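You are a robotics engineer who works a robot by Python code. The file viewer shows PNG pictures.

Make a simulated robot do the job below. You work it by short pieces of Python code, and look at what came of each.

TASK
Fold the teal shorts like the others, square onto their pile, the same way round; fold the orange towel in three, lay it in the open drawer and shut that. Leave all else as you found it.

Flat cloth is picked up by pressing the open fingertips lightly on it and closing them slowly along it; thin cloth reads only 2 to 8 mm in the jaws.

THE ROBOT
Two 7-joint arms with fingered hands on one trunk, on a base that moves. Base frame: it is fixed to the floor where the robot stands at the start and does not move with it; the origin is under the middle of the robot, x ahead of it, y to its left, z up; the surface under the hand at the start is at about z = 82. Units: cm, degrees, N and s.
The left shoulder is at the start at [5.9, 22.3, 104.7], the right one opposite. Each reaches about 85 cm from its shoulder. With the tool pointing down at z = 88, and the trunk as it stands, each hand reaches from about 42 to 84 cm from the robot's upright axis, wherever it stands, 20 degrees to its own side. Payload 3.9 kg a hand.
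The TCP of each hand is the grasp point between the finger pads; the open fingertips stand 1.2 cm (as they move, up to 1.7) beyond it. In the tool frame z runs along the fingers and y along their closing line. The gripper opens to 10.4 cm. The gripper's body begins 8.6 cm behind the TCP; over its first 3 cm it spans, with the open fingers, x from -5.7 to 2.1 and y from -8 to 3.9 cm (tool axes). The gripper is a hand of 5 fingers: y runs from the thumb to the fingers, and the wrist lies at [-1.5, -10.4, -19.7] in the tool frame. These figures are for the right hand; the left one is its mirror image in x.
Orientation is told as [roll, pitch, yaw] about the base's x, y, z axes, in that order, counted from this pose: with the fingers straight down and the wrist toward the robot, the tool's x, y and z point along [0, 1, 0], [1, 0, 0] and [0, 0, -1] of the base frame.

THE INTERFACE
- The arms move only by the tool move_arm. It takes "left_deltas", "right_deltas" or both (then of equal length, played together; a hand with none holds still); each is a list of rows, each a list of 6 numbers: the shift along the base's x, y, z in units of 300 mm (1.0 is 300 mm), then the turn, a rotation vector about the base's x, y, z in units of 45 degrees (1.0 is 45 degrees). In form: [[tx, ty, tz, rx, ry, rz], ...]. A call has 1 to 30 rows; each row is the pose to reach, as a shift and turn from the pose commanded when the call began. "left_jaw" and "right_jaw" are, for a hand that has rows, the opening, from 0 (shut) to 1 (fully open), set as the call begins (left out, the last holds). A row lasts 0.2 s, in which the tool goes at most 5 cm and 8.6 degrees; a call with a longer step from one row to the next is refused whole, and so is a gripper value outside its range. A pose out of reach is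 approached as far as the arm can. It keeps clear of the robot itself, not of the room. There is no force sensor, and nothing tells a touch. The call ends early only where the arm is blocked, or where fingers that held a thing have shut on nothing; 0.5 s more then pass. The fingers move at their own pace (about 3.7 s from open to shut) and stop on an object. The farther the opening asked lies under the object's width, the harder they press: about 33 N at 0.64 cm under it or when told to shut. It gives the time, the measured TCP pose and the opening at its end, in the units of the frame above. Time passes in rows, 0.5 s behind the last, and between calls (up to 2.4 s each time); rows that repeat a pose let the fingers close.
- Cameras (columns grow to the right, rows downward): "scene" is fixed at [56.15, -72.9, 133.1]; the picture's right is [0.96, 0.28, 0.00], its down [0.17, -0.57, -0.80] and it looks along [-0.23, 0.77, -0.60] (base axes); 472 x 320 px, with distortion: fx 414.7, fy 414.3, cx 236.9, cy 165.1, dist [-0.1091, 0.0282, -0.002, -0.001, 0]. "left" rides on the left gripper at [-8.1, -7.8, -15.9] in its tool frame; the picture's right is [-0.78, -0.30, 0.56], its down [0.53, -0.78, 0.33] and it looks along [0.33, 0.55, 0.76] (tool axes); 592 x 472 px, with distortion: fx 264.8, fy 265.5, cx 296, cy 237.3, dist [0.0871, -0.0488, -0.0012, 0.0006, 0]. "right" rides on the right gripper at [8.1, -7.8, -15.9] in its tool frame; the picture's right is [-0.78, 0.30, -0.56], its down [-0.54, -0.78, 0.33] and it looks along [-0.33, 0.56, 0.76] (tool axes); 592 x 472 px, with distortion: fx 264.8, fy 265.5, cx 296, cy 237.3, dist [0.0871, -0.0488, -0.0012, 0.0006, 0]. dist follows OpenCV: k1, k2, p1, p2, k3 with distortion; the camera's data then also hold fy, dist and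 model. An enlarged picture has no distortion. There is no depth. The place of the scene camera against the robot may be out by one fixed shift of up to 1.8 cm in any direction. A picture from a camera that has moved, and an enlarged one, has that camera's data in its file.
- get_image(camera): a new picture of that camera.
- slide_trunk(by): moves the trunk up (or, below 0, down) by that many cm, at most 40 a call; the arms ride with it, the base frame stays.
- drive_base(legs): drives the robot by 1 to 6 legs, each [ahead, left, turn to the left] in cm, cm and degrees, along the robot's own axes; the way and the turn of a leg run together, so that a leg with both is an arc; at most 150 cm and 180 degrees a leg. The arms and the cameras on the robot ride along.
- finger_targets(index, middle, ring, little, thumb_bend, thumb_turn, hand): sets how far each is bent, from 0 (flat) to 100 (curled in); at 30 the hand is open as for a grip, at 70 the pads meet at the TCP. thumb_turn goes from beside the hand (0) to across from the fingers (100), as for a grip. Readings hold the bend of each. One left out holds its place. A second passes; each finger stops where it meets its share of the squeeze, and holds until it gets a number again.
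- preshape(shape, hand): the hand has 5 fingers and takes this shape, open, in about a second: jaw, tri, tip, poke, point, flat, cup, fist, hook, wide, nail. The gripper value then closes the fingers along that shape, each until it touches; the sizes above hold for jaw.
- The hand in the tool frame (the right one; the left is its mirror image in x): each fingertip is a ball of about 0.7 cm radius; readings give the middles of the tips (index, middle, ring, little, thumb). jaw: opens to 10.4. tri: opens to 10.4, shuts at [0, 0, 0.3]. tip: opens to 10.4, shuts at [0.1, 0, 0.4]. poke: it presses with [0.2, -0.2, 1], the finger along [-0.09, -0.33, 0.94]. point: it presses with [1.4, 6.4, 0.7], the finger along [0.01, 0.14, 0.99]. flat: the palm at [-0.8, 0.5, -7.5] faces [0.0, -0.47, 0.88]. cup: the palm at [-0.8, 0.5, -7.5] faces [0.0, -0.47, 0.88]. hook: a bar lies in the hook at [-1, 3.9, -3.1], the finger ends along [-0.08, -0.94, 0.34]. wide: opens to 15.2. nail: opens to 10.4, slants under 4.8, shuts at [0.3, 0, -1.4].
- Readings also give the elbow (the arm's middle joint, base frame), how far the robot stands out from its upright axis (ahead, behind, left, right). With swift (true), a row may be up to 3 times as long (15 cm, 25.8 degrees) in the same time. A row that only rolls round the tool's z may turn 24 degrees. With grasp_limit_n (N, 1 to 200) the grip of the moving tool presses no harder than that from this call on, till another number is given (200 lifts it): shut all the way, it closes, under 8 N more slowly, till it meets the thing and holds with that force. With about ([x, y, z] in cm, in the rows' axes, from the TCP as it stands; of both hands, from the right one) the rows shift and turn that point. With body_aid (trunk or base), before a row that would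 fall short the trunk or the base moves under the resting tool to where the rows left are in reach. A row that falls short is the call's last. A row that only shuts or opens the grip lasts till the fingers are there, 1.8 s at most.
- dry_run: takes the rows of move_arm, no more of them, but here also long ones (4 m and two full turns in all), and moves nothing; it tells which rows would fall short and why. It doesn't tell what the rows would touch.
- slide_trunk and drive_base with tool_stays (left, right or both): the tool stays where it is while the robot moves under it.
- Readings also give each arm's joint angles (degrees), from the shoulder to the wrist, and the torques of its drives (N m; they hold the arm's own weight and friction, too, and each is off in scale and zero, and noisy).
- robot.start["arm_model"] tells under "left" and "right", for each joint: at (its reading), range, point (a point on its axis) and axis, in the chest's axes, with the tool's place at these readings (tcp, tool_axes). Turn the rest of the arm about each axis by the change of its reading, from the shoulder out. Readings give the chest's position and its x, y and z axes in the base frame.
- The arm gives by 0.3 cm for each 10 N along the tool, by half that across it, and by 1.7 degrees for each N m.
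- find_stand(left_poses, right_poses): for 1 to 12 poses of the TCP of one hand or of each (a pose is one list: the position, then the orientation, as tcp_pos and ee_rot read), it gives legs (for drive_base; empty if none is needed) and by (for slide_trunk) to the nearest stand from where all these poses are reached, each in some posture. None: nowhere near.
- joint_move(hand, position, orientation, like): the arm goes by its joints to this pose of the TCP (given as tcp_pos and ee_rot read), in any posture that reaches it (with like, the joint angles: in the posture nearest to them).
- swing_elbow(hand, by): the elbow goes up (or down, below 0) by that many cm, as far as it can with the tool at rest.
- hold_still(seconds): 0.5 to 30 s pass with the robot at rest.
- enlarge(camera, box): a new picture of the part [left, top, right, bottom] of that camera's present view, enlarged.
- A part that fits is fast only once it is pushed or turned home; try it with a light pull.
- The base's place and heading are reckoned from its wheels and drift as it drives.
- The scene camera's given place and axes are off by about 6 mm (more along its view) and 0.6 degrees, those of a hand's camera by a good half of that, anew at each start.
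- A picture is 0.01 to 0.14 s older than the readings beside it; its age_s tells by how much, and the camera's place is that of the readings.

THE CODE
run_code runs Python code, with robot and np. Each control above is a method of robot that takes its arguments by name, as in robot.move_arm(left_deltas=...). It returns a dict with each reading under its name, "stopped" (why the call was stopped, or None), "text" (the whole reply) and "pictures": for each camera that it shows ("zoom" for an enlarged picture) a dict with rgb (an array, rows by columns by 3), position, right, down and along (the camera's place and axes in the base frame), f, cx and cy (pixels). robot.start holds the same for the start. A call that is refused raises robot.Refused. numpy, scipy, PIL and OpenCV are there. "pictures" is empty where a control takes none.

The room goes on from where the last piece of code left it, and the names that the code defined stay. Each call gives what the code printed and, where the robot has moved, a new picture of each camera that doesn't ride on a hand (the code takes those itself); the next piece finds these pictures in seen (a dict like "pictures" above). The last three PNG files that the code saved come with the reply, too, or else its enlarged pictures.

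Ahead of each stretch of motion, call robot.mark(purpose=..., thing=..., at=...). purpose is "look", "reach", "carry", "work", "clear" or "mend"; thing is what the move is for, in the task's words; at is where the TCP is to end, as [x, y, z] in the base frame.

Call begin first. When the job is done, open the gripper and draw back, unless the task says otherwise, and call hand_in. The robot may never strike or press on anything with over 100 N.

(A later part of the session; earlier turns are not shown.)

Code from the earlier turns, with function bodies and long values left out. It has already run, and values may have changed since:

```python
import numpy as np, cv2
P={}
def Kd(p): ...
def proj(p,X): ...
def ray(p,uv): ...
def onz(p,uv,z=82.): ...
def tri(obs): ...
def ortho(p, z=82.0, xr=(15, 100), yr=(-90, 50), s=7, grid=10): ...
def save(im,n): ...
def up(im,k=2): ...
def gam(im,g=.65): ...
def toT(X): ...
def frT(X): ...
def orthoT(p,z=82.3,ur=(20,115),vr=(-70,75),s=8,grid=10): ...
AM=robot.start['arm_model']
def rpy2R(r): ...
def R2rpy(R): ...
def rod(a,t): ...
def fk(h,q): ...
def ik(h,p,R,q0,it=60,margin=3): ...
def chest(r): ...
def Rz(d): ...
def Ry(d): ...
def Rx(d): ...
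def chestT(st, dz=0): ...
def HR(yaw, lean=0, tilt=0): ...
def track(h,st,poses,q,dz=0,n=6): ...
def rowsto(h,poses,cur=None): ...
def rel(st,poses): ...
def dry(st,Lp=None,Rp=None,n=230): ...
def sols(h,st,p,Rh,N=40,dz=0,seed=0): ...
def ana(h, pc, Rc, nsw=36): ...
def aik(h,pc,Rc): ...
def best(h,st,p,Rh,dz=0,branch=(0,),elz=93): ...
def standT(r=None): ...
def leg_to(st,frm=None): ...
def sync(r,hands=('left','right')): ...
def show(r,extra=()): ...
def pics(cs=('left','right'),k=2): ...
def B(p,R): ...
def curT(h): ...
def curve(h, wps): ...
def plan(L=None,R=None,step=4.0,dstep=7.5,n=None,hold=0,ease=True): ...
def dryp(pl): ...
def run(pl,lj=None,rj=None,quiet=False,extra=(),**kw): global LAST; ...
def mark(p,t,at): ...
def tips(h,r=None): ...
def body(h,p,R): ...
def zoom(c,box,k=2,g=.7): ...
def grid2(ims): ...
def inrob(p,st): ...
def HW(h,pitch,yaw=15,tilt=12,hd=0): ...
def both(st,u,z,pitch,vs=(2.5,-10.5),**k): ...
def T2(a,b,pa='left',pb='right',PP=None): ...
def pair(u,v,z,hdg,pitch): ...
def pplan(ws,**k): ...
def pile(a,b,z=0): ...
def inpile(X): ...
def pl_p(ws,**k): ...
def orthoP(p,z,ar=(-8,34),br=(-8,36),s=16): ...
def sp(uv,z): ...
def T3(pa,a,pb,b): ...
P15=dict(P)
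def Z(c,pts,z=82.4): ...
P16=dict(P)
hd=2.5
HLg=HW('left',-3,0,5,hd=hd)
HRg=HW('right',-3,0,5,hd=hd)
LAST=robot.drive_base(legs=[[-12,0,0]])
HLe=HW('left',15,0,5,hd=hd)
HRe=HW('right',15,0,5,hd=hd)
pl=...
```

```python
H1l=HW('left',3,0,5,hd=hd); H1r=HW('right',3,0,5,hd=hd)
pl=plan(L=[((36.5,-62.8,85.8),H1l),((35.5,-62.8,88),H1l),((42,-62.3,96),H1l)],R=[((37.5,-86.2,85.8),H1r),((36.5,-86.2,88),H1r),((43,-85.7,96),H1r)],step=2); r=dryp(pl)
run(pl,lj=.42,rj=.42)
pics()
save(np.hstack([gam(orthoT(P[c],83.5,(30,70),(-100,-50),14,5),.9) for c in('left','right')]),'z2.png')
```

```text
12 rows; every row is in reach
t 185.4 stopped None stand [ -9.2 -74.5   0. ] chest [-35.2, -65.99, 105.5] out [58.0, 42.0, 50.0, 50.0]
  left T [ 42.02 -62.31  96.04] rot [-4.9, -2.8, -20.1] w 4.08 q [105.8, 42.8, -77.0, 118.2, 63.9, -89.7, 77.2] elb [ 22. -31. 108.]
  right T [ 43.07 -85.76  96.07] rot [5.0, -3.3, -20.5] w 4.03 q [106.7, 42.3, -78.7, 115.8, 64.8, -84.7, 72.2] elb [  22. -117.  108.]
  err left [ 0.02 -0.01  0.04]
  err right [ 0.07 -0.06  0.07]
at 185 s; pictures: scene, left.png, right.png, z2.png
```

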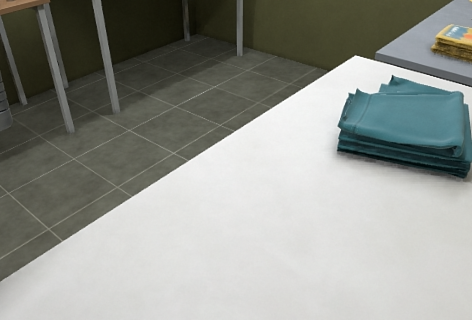

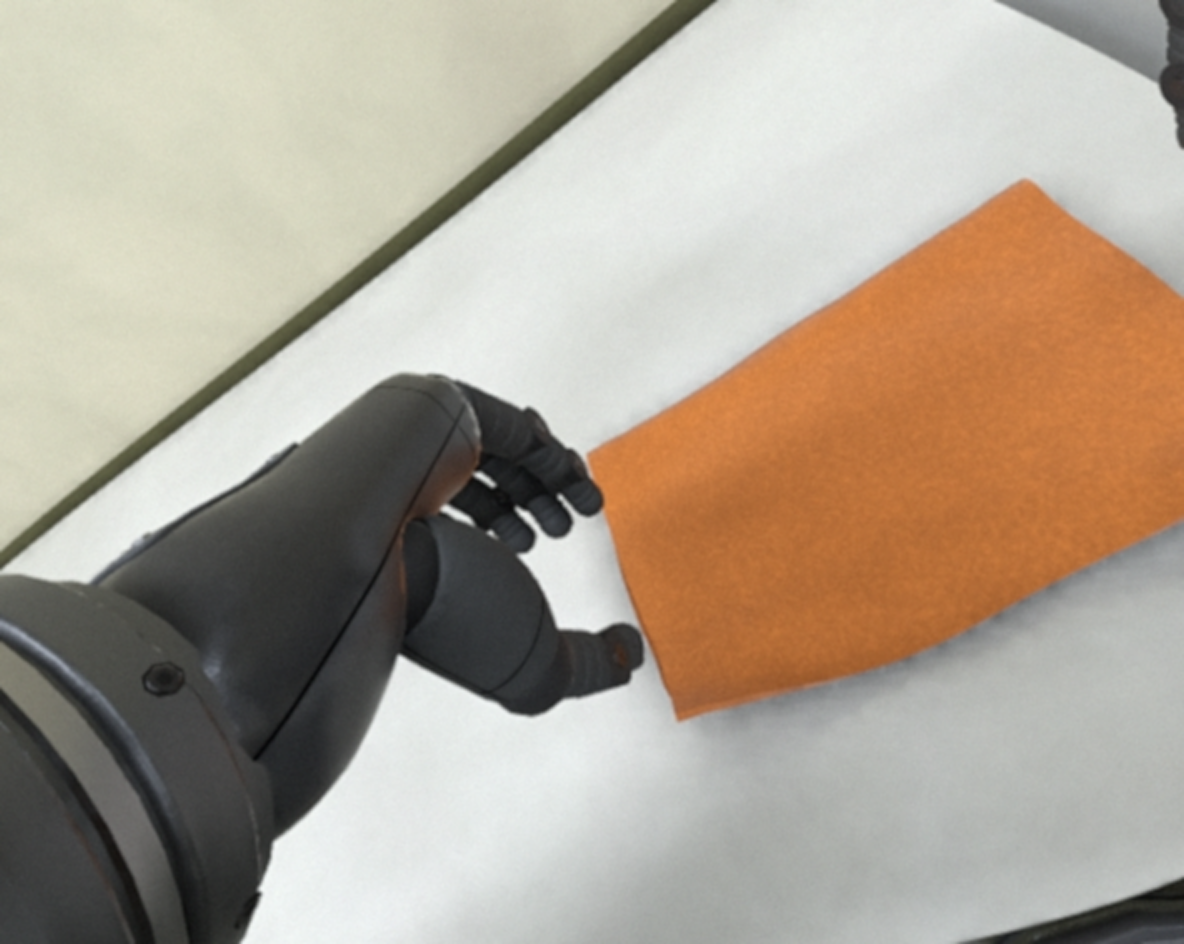

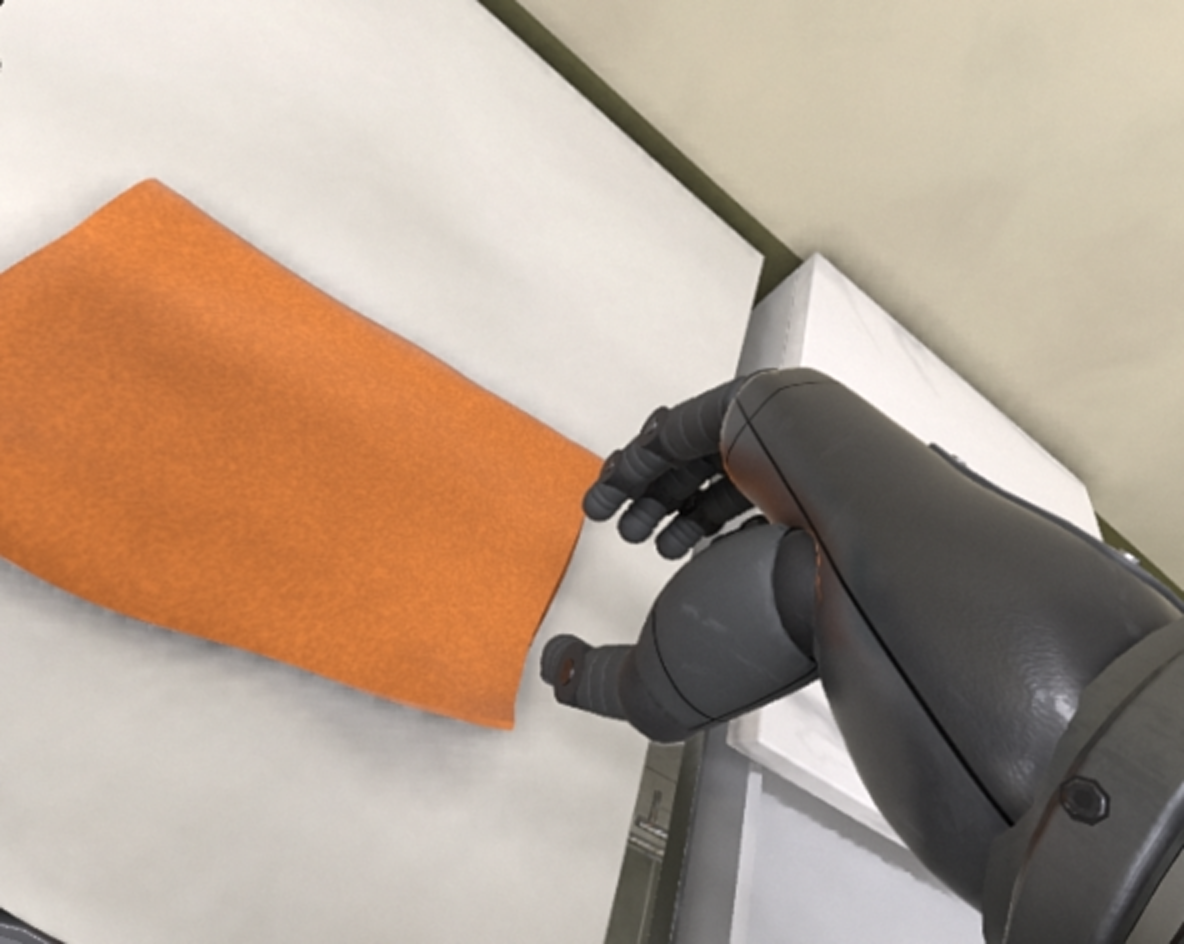

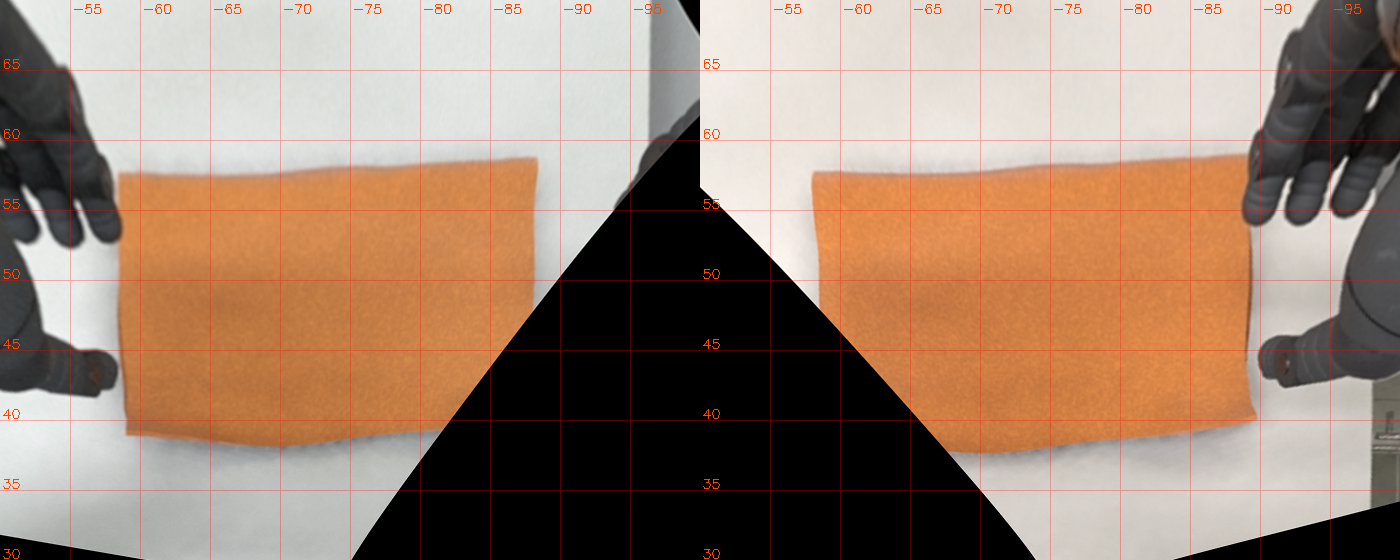

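```python
P17=dict(P)
def TN(lst):
    X,e=tri([(p,np.array(a)/2-.25) for p,a in lst]); return toT(X).round(1).tolist(),e
print('top farL',TN([(P17['right'],(817,254)),(P15['right'],(766,253)),(P16['right'],(821,203))]))
print('top farR',TN([(P17['right'],(1086,487)),(P16['right'],(1087,437))]))
zr=robot.enlarge(camera='right',box=[290,330,500,472])['pictures']['zoom']; save(up(zr['rgb'],2),'z1.png')
a=up(P15['right']['rgb'][270:472,270:510],4); b=up(P16['right']['rgb'][300:472,280:510],4)
save(gam(a,1.3),'z2.png'); save(gam(b,1.3),'z3.png')
```

```text
top farL ([108.1, -105.6, 85.4], [0.12, 0.21, 0.15])
top farR ([103.4, -158.7, 87.0], [0.16, 0.16])
at 185 s; pictures: z1.png, z2.png, z3.png
```

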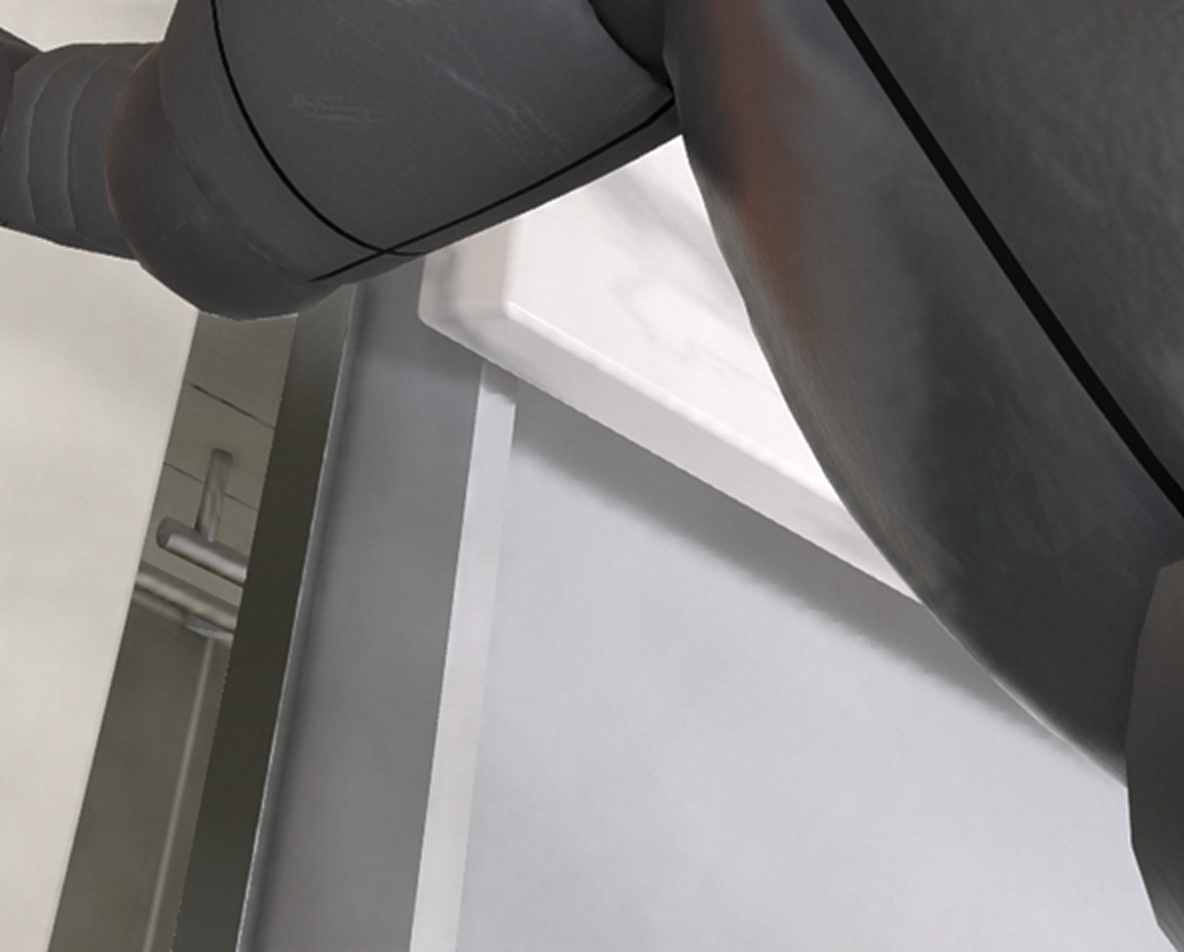

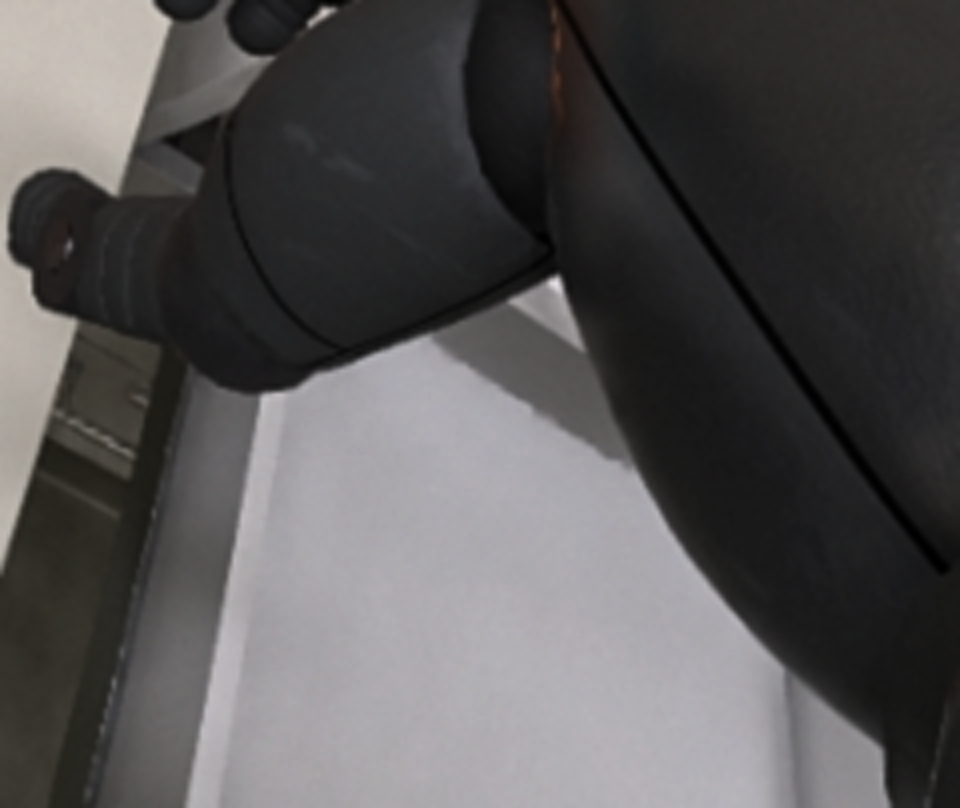

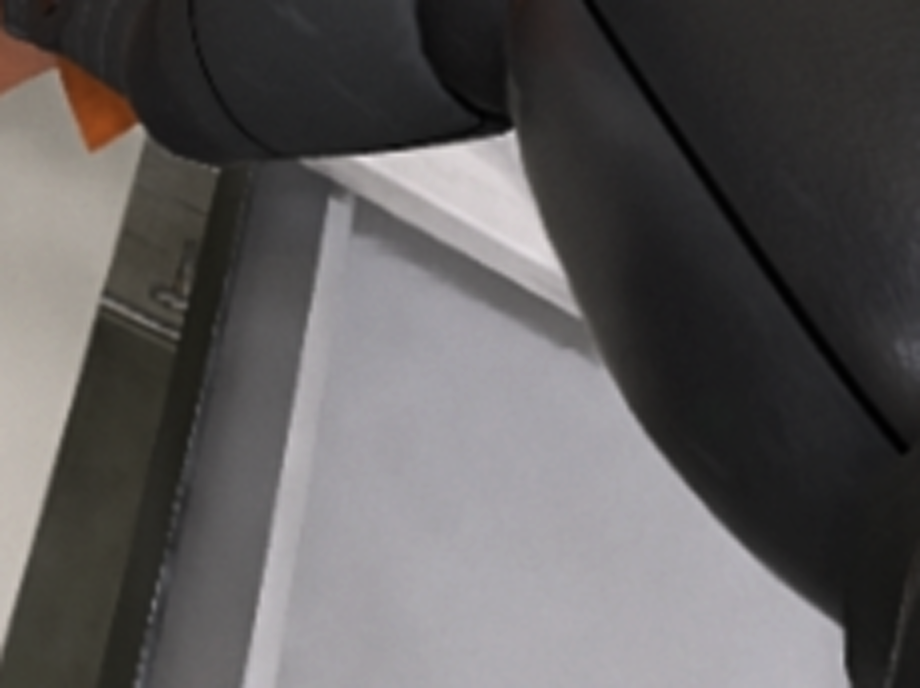

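```python
mark('reach','orange towel',(57.2,-73.5,83.5))
HLg=HW('left',-7,0,5,hd=hd); HRg=HW('right',-7,0,5,hd=hd)
pl=plan(L=[((55.5,-62,89),HLg),((56.6,-62,83.5),HLg)],R=[((56.8,-85,89),HRg),((57.9,-85,83.5),HRg)],step=2.5); r=dryp(pl)
run(pl,lj=.48,rj=.48)
for h in AM: print(h,tips(h).round(2).tolist())
mark('work','orange towel',(55.7,-73.5,83.4))
pl=plan(L=[((55.1,-62.05,83.35),HLg)],R=[((56.4,-85.05,83.35),HRg)],n=7,hold=3,ease=False)
run(pl,lj=0,rj=0,extra=('bend','fingertips'))
pics()
```

```text
11 rows; every row is in reach
t 188.1 stopped None stand [ -9.2 -74.5   0. ] chest [-35.17, -65.99, 105.59] out [74.0, 42.0, 43.0, 41.0]
  left T [ 56.65 -61.96  83.67] rot [-4.6, 7.2, -19.9] w 4.86 q [95.0, 28.3, -82.9, 76.1, 63.7, -71.8, 54.8] elb [ 26. -38. 103.]
  right T [ 57.95 -85.05  83.65] rot [4.9, 6.6, -20.1] w 4.78 q [95.7, 24.9, -84.0, 70.9, 66.5, -68.0, 48.1] elb [  27. -109.  103.]
  err left [0.05 0.04 0.17]
  err right [ 0.05 -0.05  0.15]
left [[59.82, -62.43, 82.89], [59.8, -60.76, 82.74], [59.71, -59.14, 83.04], [59.83, -57.4, 84.1], [53.34, -62.19, 83.74]]
right [[60.95, -84.21, 82.92], [61.15, -85.97, 82.79], [61.25, -87.72, 83.11], [61.65, -89.27, 84.08], [54.66, -85.2, 83.67]]
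t 190.6 stopped None stand [ -9.2 -74.5   0. ] chest [-35.28, -65.95, 105.59] out [71.0, 42.0, 44.0, 42.0]
  left T [ 55.13 -62.17  83.72] rot [-5.0, 7.0, -20.1] w 0.16 q [94.5, 30.1, -82.7, 80.6, 62.9, -72.6, 57.2] elb [ 26. -37. 103.]
      bend [70.0, 71.0, 71.0, 72.0, 64.0, 100.0]
      fingertips [[-0.39, 0.32, 0.47], [1.05, 0.27, 0.44], [2.68, -0.06, 0.1], [4.31, 0.23, -1.1], [0.03, -1.49, 0.23]]
  right T [ 56.34 -84.97  83.7 ] rot [5.1, 6.7, -20.2] w 0.0 q [95.5, 26.9, -84.0, 75.6, 65.7, -69.1, 51.0] elb [  27. -110.  103.]
      bend [71.0, 72.0, 72.0, 72.0, 63.0, 100.0]
      fingertips [[0.67, 0.0, 0.35], [-1.28, 0.05, 0.3], [-2.77, 0.05, -0.03], [-4.26, 0.1, -1.21], [0.06, -1.74, 0.26]]
  err left [ 0.03 -0.12  0.37]
  err right [-0.06  0.08  0.35]
at 191 s; pictures: scene, left.png, right.png
```

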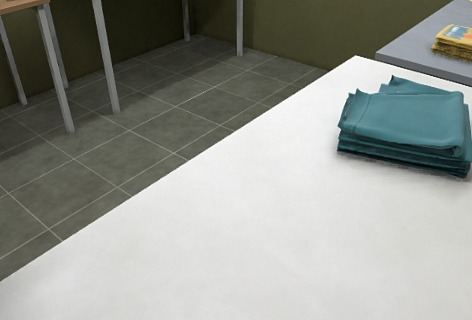

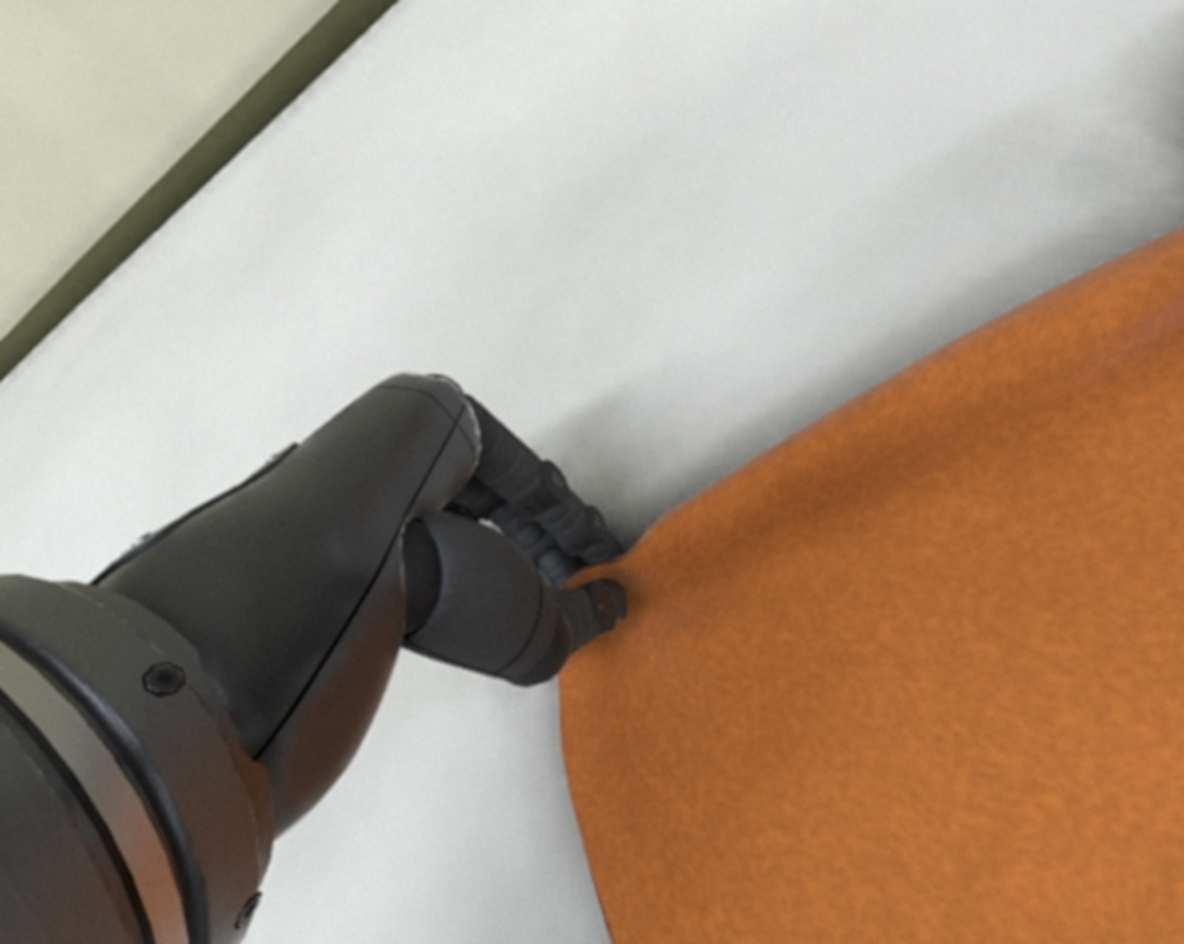

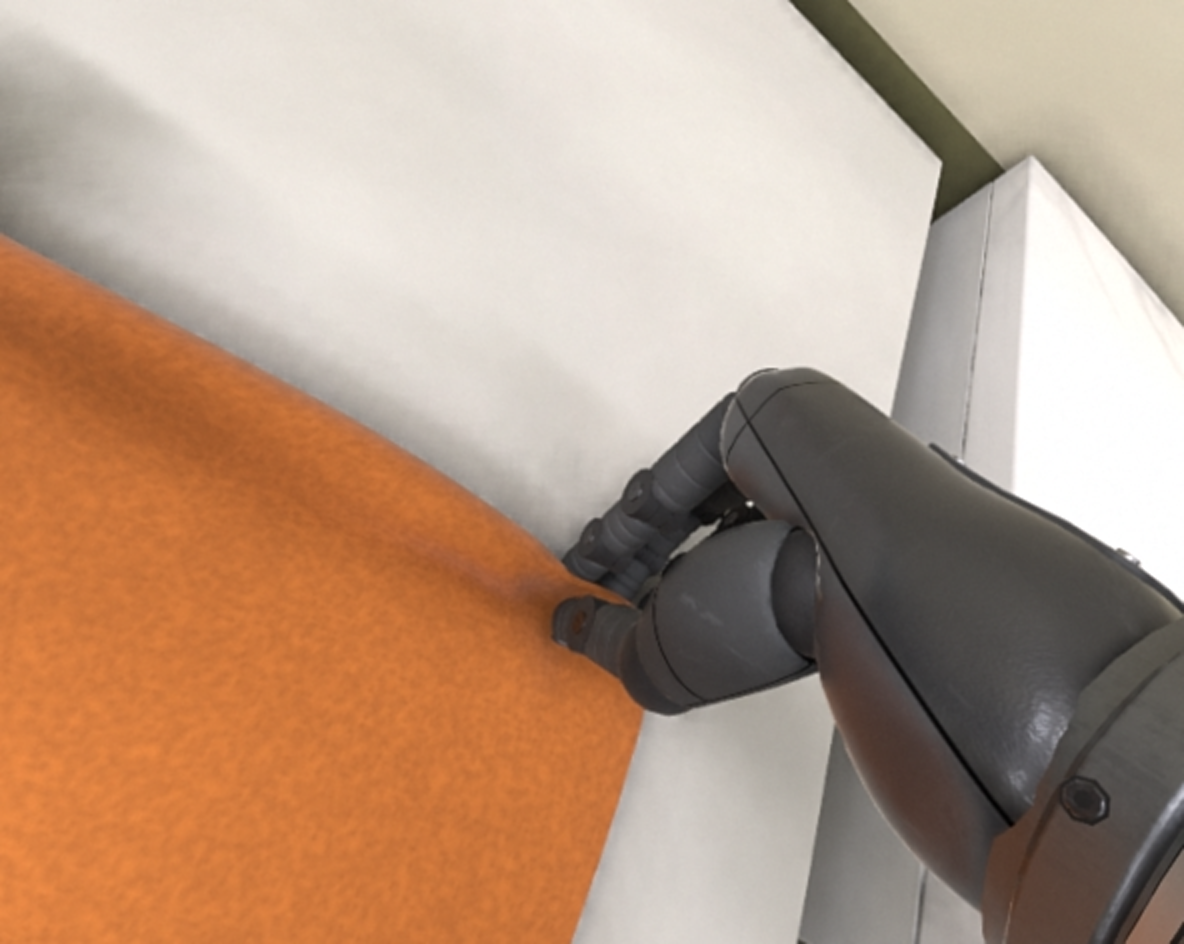

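```python
PK_hd=3.0; mid0=np.array([55.75,-73.55,0]); offL=Rz(-PK_hd)@(np.array([55.1,-62.05,0])-mid0); offR=-offL
def pair(u,v,z,hdg,pitch):
    m=np.array([u,v,z]); d=hdg-PK_hd
    return (m+Rz(hdg)@offL,HW('left',pitch,0,5,hd=2.5+d)),(m+Rz(hdg)@offR,HW('right',pitch,0,5,hd=2.5+d))
mark('carry','orange towel',(30,-130,75))
pl=pplan([(54,-73.6,87.5,3,-5),(46,-74,98,2,3),(41,-74.5,106,0,10)],step=2.3); r=dryp(pl)
run(pl,extra=('bend',))
pics()
```

```text
14 rows; every row is in reach
t 194.1 stopped None stand [ -9.2 -74.5   0. ] chest [-35.17, -66.01, 105.42] out [54.0, 42.0, 50.0, 50.0]
  left T [ 41.02 -62.98 106.08] rot [-4.8, -10.0, -23.1] w 0.0 q [116.5, 41.3, -71.9, 116.8, 69.9, -93.5, 73.2] elb [ 21. -32. 113.]
      bend [68.0, 71.0, 72.0, 72.0, 67.0, 100.0]
  right T [ 41.05 -86.09 106.08] rot [4.9, -10.0, -23.2] w 0.0 q [118.2, 41.5, -74.0, 116.7, 70.4, -92.5, 74.4] elb [  21. -117.  114.]
      bend [70.0, 71.0, 72.0, 72.0, 64.0, 100.0]
  err left [0.07 0.   0.08]
  err right [ 0.   -0.07  0.08]
at 196 s; pictures: scene, left.png, right.png
```

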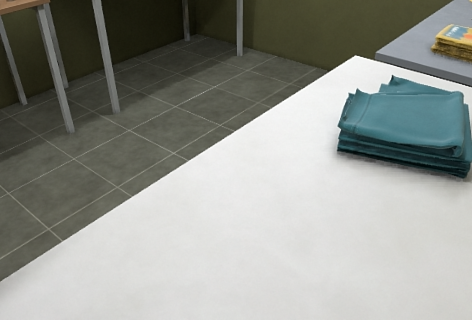

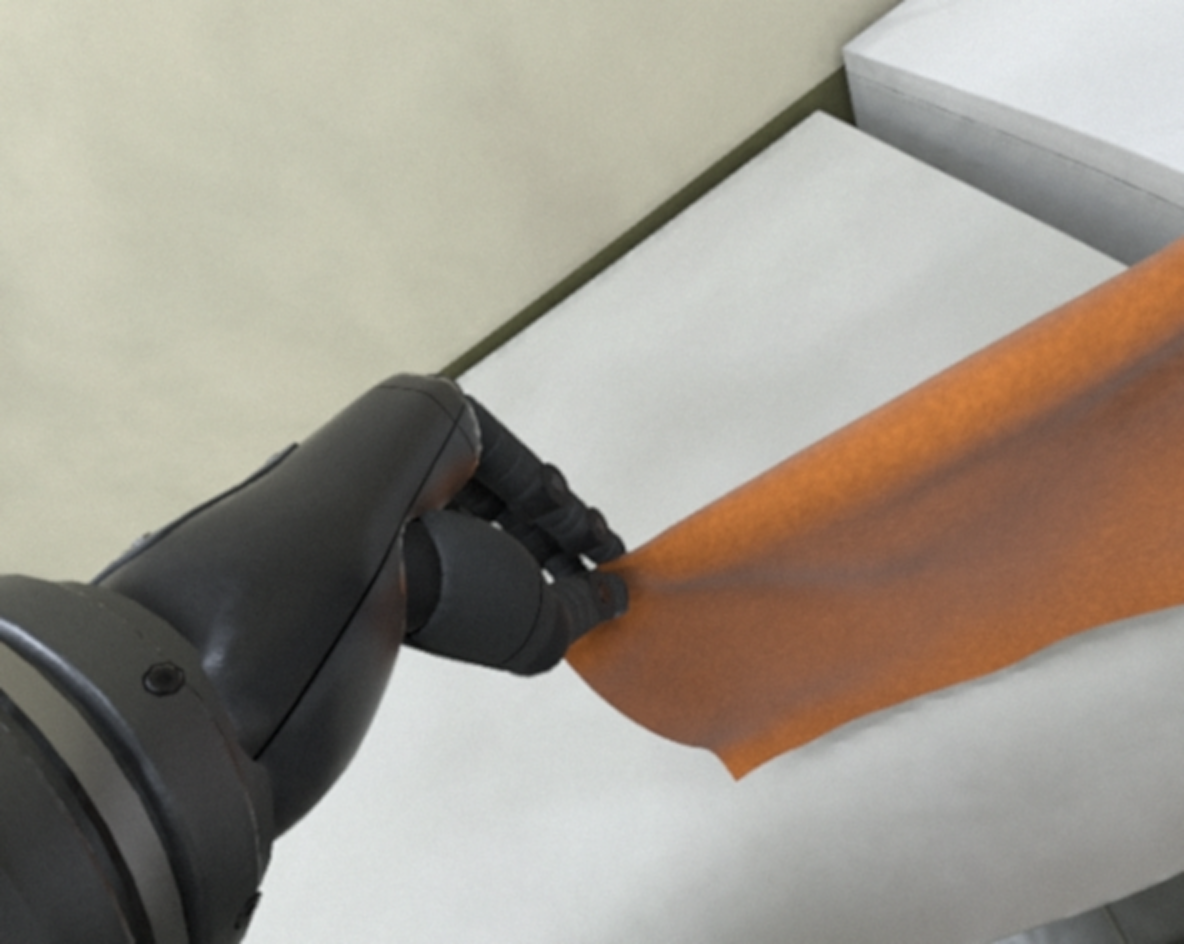

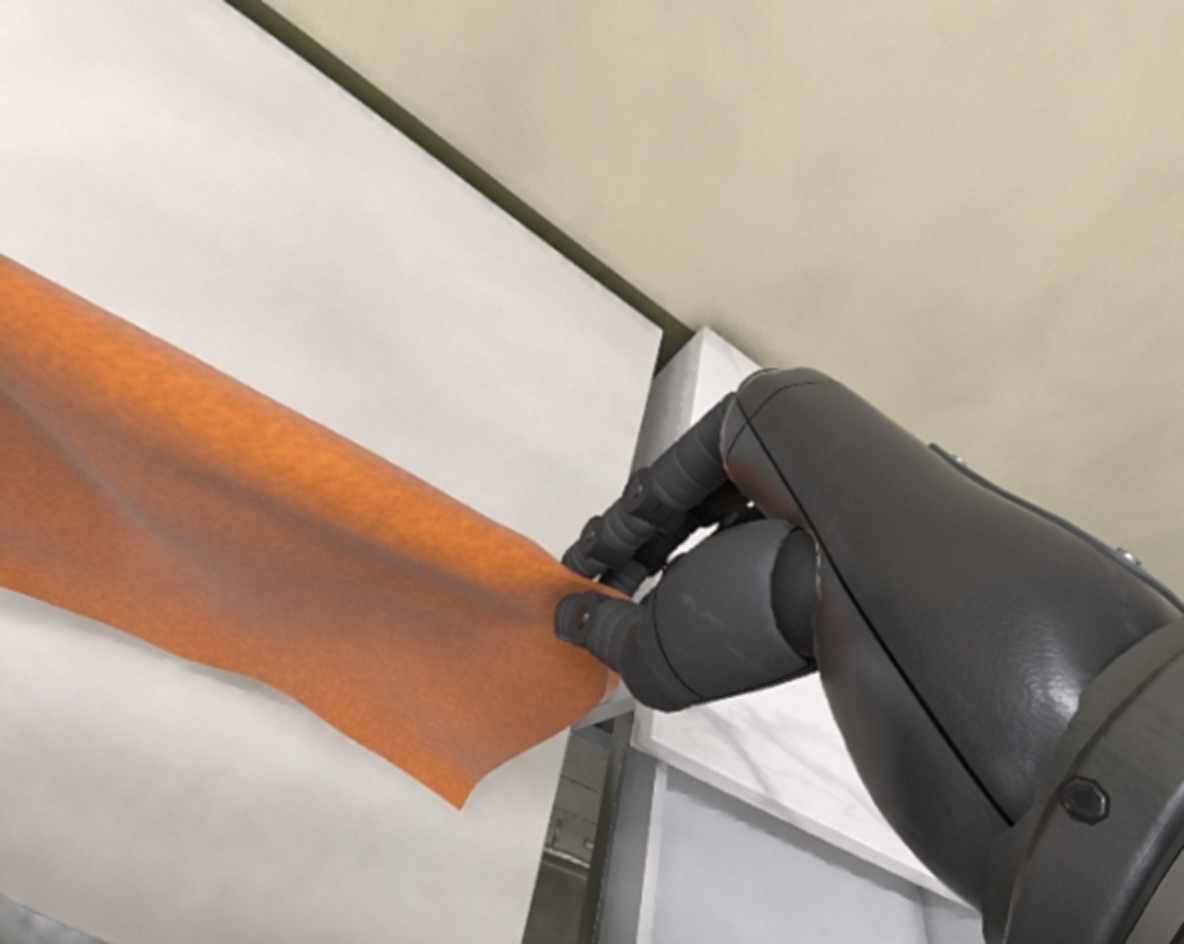

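```python
P18=dict(P)
a=zoom('right',[200,280,340,420],1.4,.9); b=zoom('left',[270,290,470,400],1.4,.9)
save(grid2([a,b]),'z1.png')
for z in (82.4,86,88,90): print(z,Z('left',[(738,780)],z),Z('right',[(461,809)],z))
print('slab front-left top',TN([(P18['right'],(651,737)),(zr,(512*2/2+.5,305*2/2+.5))]))
print('floor right',Z('right',[(921,890),(921,940)],72),Z('right',[(921,890),(921,940)],74), 'wall top',Z('right',[(660,770),(650,940)],80))
```

```text
82.4 [[38.7, -58.2]] [[37.4, -92.4]]
86 [[37.9, -59.3]] [[36.8, -91.1]]
88 [[37.5, -59.9]] [[36.4, -90.4]]
90 [[37.1, -60.5]] [[36.0, -89.8]]
slab front-left top ([44.6, -102.9, 87.1], [0.05, 0.05])
floor right [[48.1, -154.5], [43.0, -153.0]] [[47.4, -151.5], [42.5, -150.0]] wall top [[45.3, -109.1], [34.6, -109.7]]
at 197 s; pictures: z1.png
```

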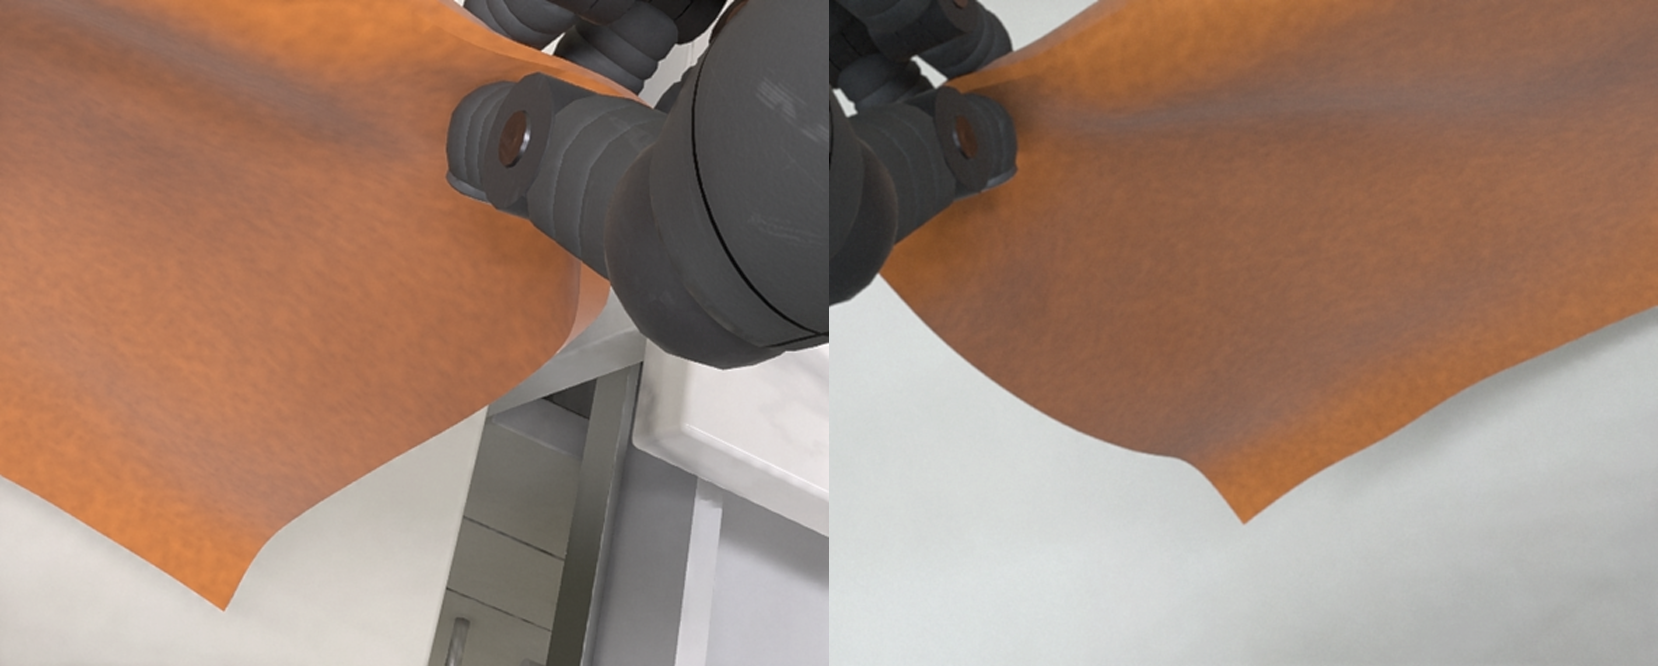

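```python
pics()
print(LAST['text'])
```

```text
time: 194.1
left_tcp_pos: [13.54, -73.93, 106.08]
left_ee_rot: [-4.8, -10.0, -23.1]
left_grip_width: 0.0
left_shape: jaw
left_bend: [68.0, 71.0, 72.0, 72.0, 67.0, 100.0]
left_fingertips: [[-0.71, 0.44, 0.51], [1.12, 0.06, 0.54], [2.68, -0.06, 0.1], [4.31, 0.23, -1.1], [-0.05, -1.13, 0.25]]
left_joint angles: [116.5, 41.3, -71.9, 116.8, 69.9, -93.5, 73.2]
left_joint torques: [12.61, -0.56, 6.53, -1.55, -0.89, 0.18, -0.08]
left_elbow: [7.4, -37.8, 112.9]
right_tcp_pos: [4.65, -95.26, 106.08]
right_ee_rot: [4.9, -10.0, -23.2]
right_grip_width: 0.0
right_shape: jaw
right_bend: [70.0, 71.0, 72.0, 72.0, 64.0, 100.0]
right_fingertips: [[0.64, 0.26, 0.33], [-1.08, 0.1, 0.54], [-2.77, 0.05, -0.03], [-4.26, 0.1, -1.21], [0.1, -1.67, 0.29]]
right_joint angles: [118.2, 41.5, -74.0, 116.7, 70.4, -92.5, 74.4]
right_joint torques: [13.92, -0.51, 6.46, -1.99, -0.82, 0.2, 0.0]
right_elbow: [-25.8, -116.1, 113.5]
left joints allow a turn about the tool's z of: [210.0, -140.0]
right joints allow a turn about the tool's z of: [140.0, -210.0]
trunk travel left (down, up): [-17.3, 21.8]
robot x, y, heading: [-37.24, -65.14, -22.7]
stands out: [54.0, 42.0, 50.0, 50.0]
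chest position: [-35.17, -66.01, 105.42]
chest axes: [[0.9082, -0.3814, -0.1722], [0.3872, 0.922, 0.0], [0.1588, -0.0667, 0.9851]]
at 197 s; pictures: left.png, right.png
```

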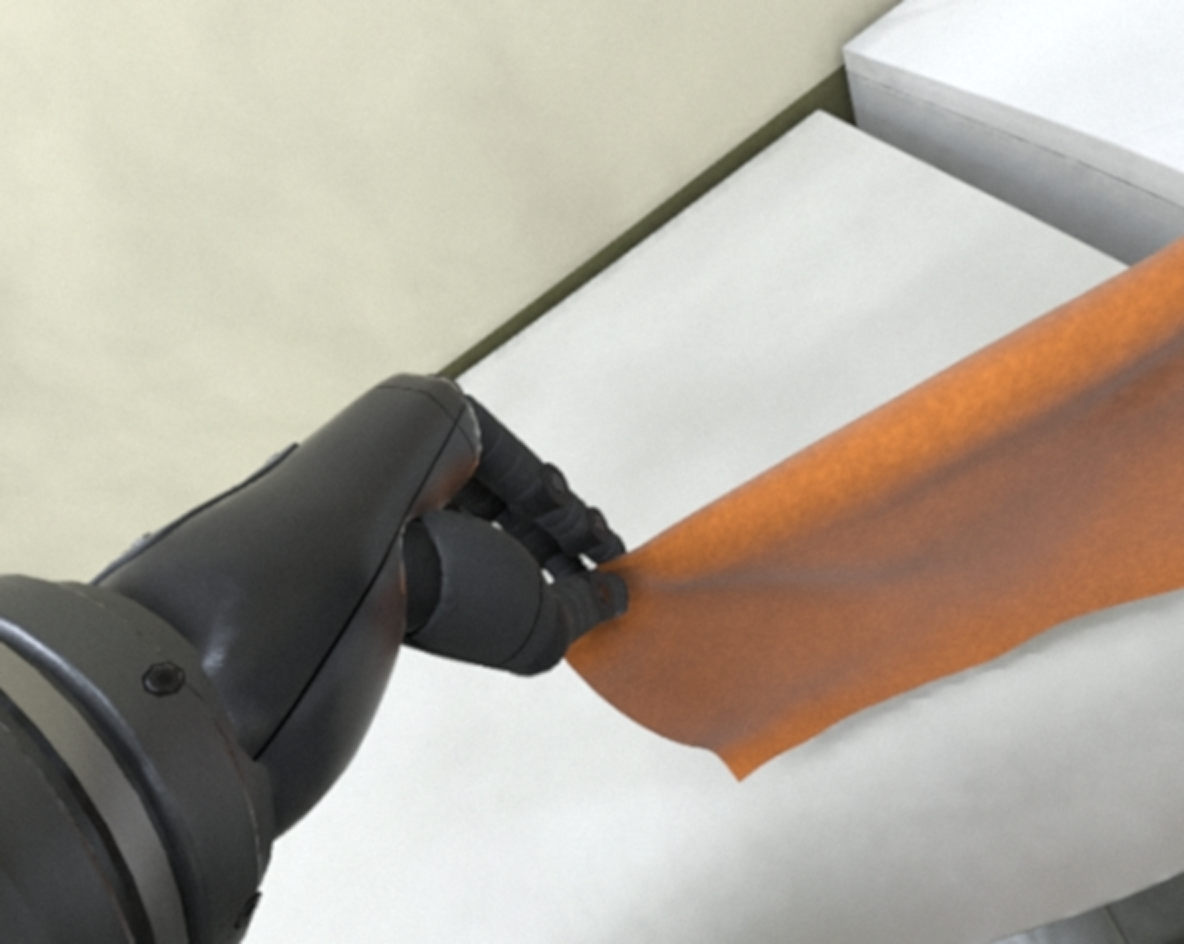

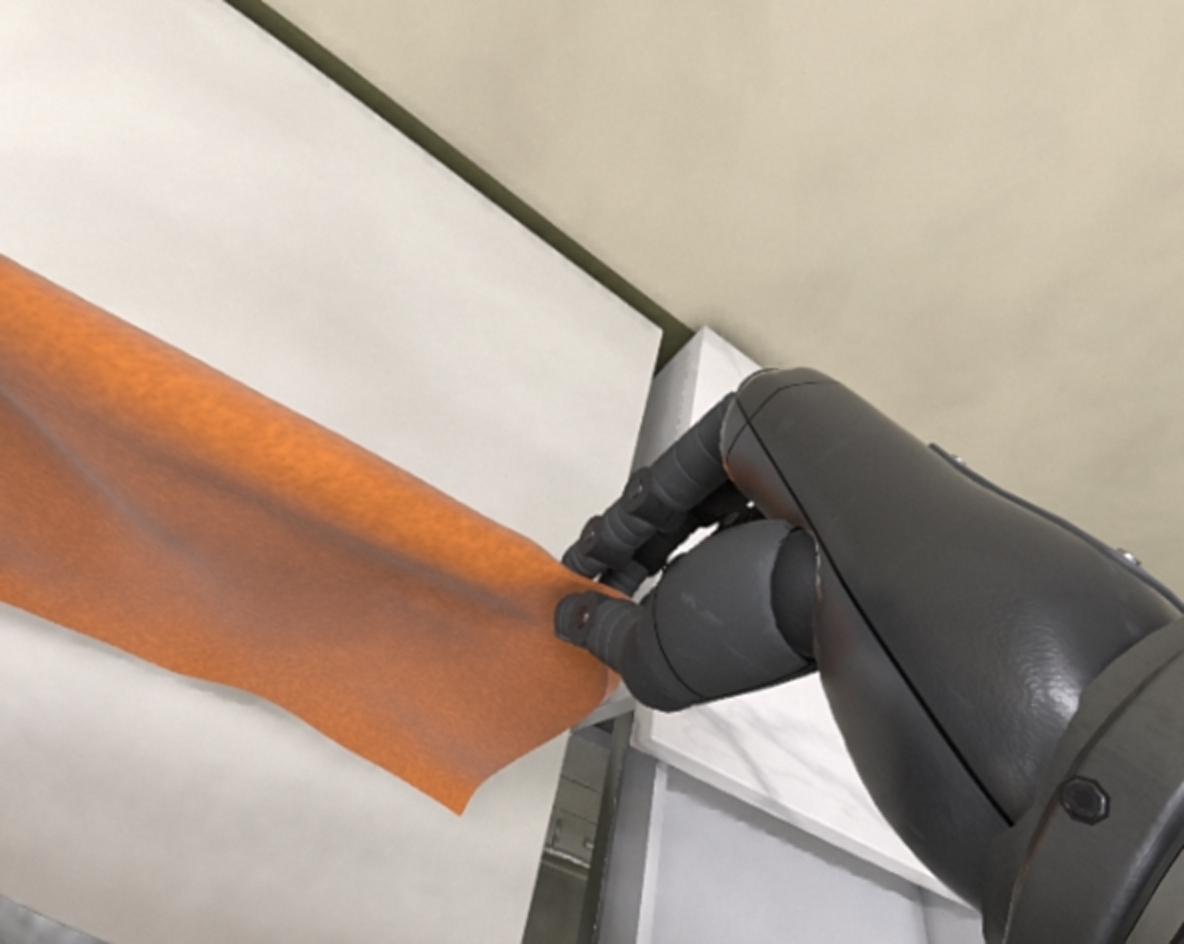

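```python
mark('carry','orange towel',(12,-84,106))
lg=leg_to((-38,-84,0)); print(lg)
LAST=robot.drive_base(legs=[lg]); print(LAST['stopped'], standT().round(1)); show(LAST)
pics()
```

```text
[-28.782601145655498, -9.534727836662483, 0.0]
None [-37.8 -84.1  -0.3]
t 199.4 stopped None stand [-37.8 -84.1  -0.3] chest [-65.22, -63.62, 105.45] out [54.0, 42.0, 50.0, 50.0]
  left T [ 12.36 -72.35 106.11] rot [-4.8, -10.1, -23.1] w 0.0 q [116.5, 41.4, -71.9, 116.9, 69.9, -93.4, 73.3] elb [ -7. -41. 113.]
  right T [ 12.46 -95.45 106.1 ] rot [4.7, -10.5, -23.1] w 0.0 q [118.1, 41.5, -74.1, 117.0, 70.0, -92.5, 74.5] elb [  -8. -126.  114.]
at 201 s; pictures: scene, left.png, right.png
```

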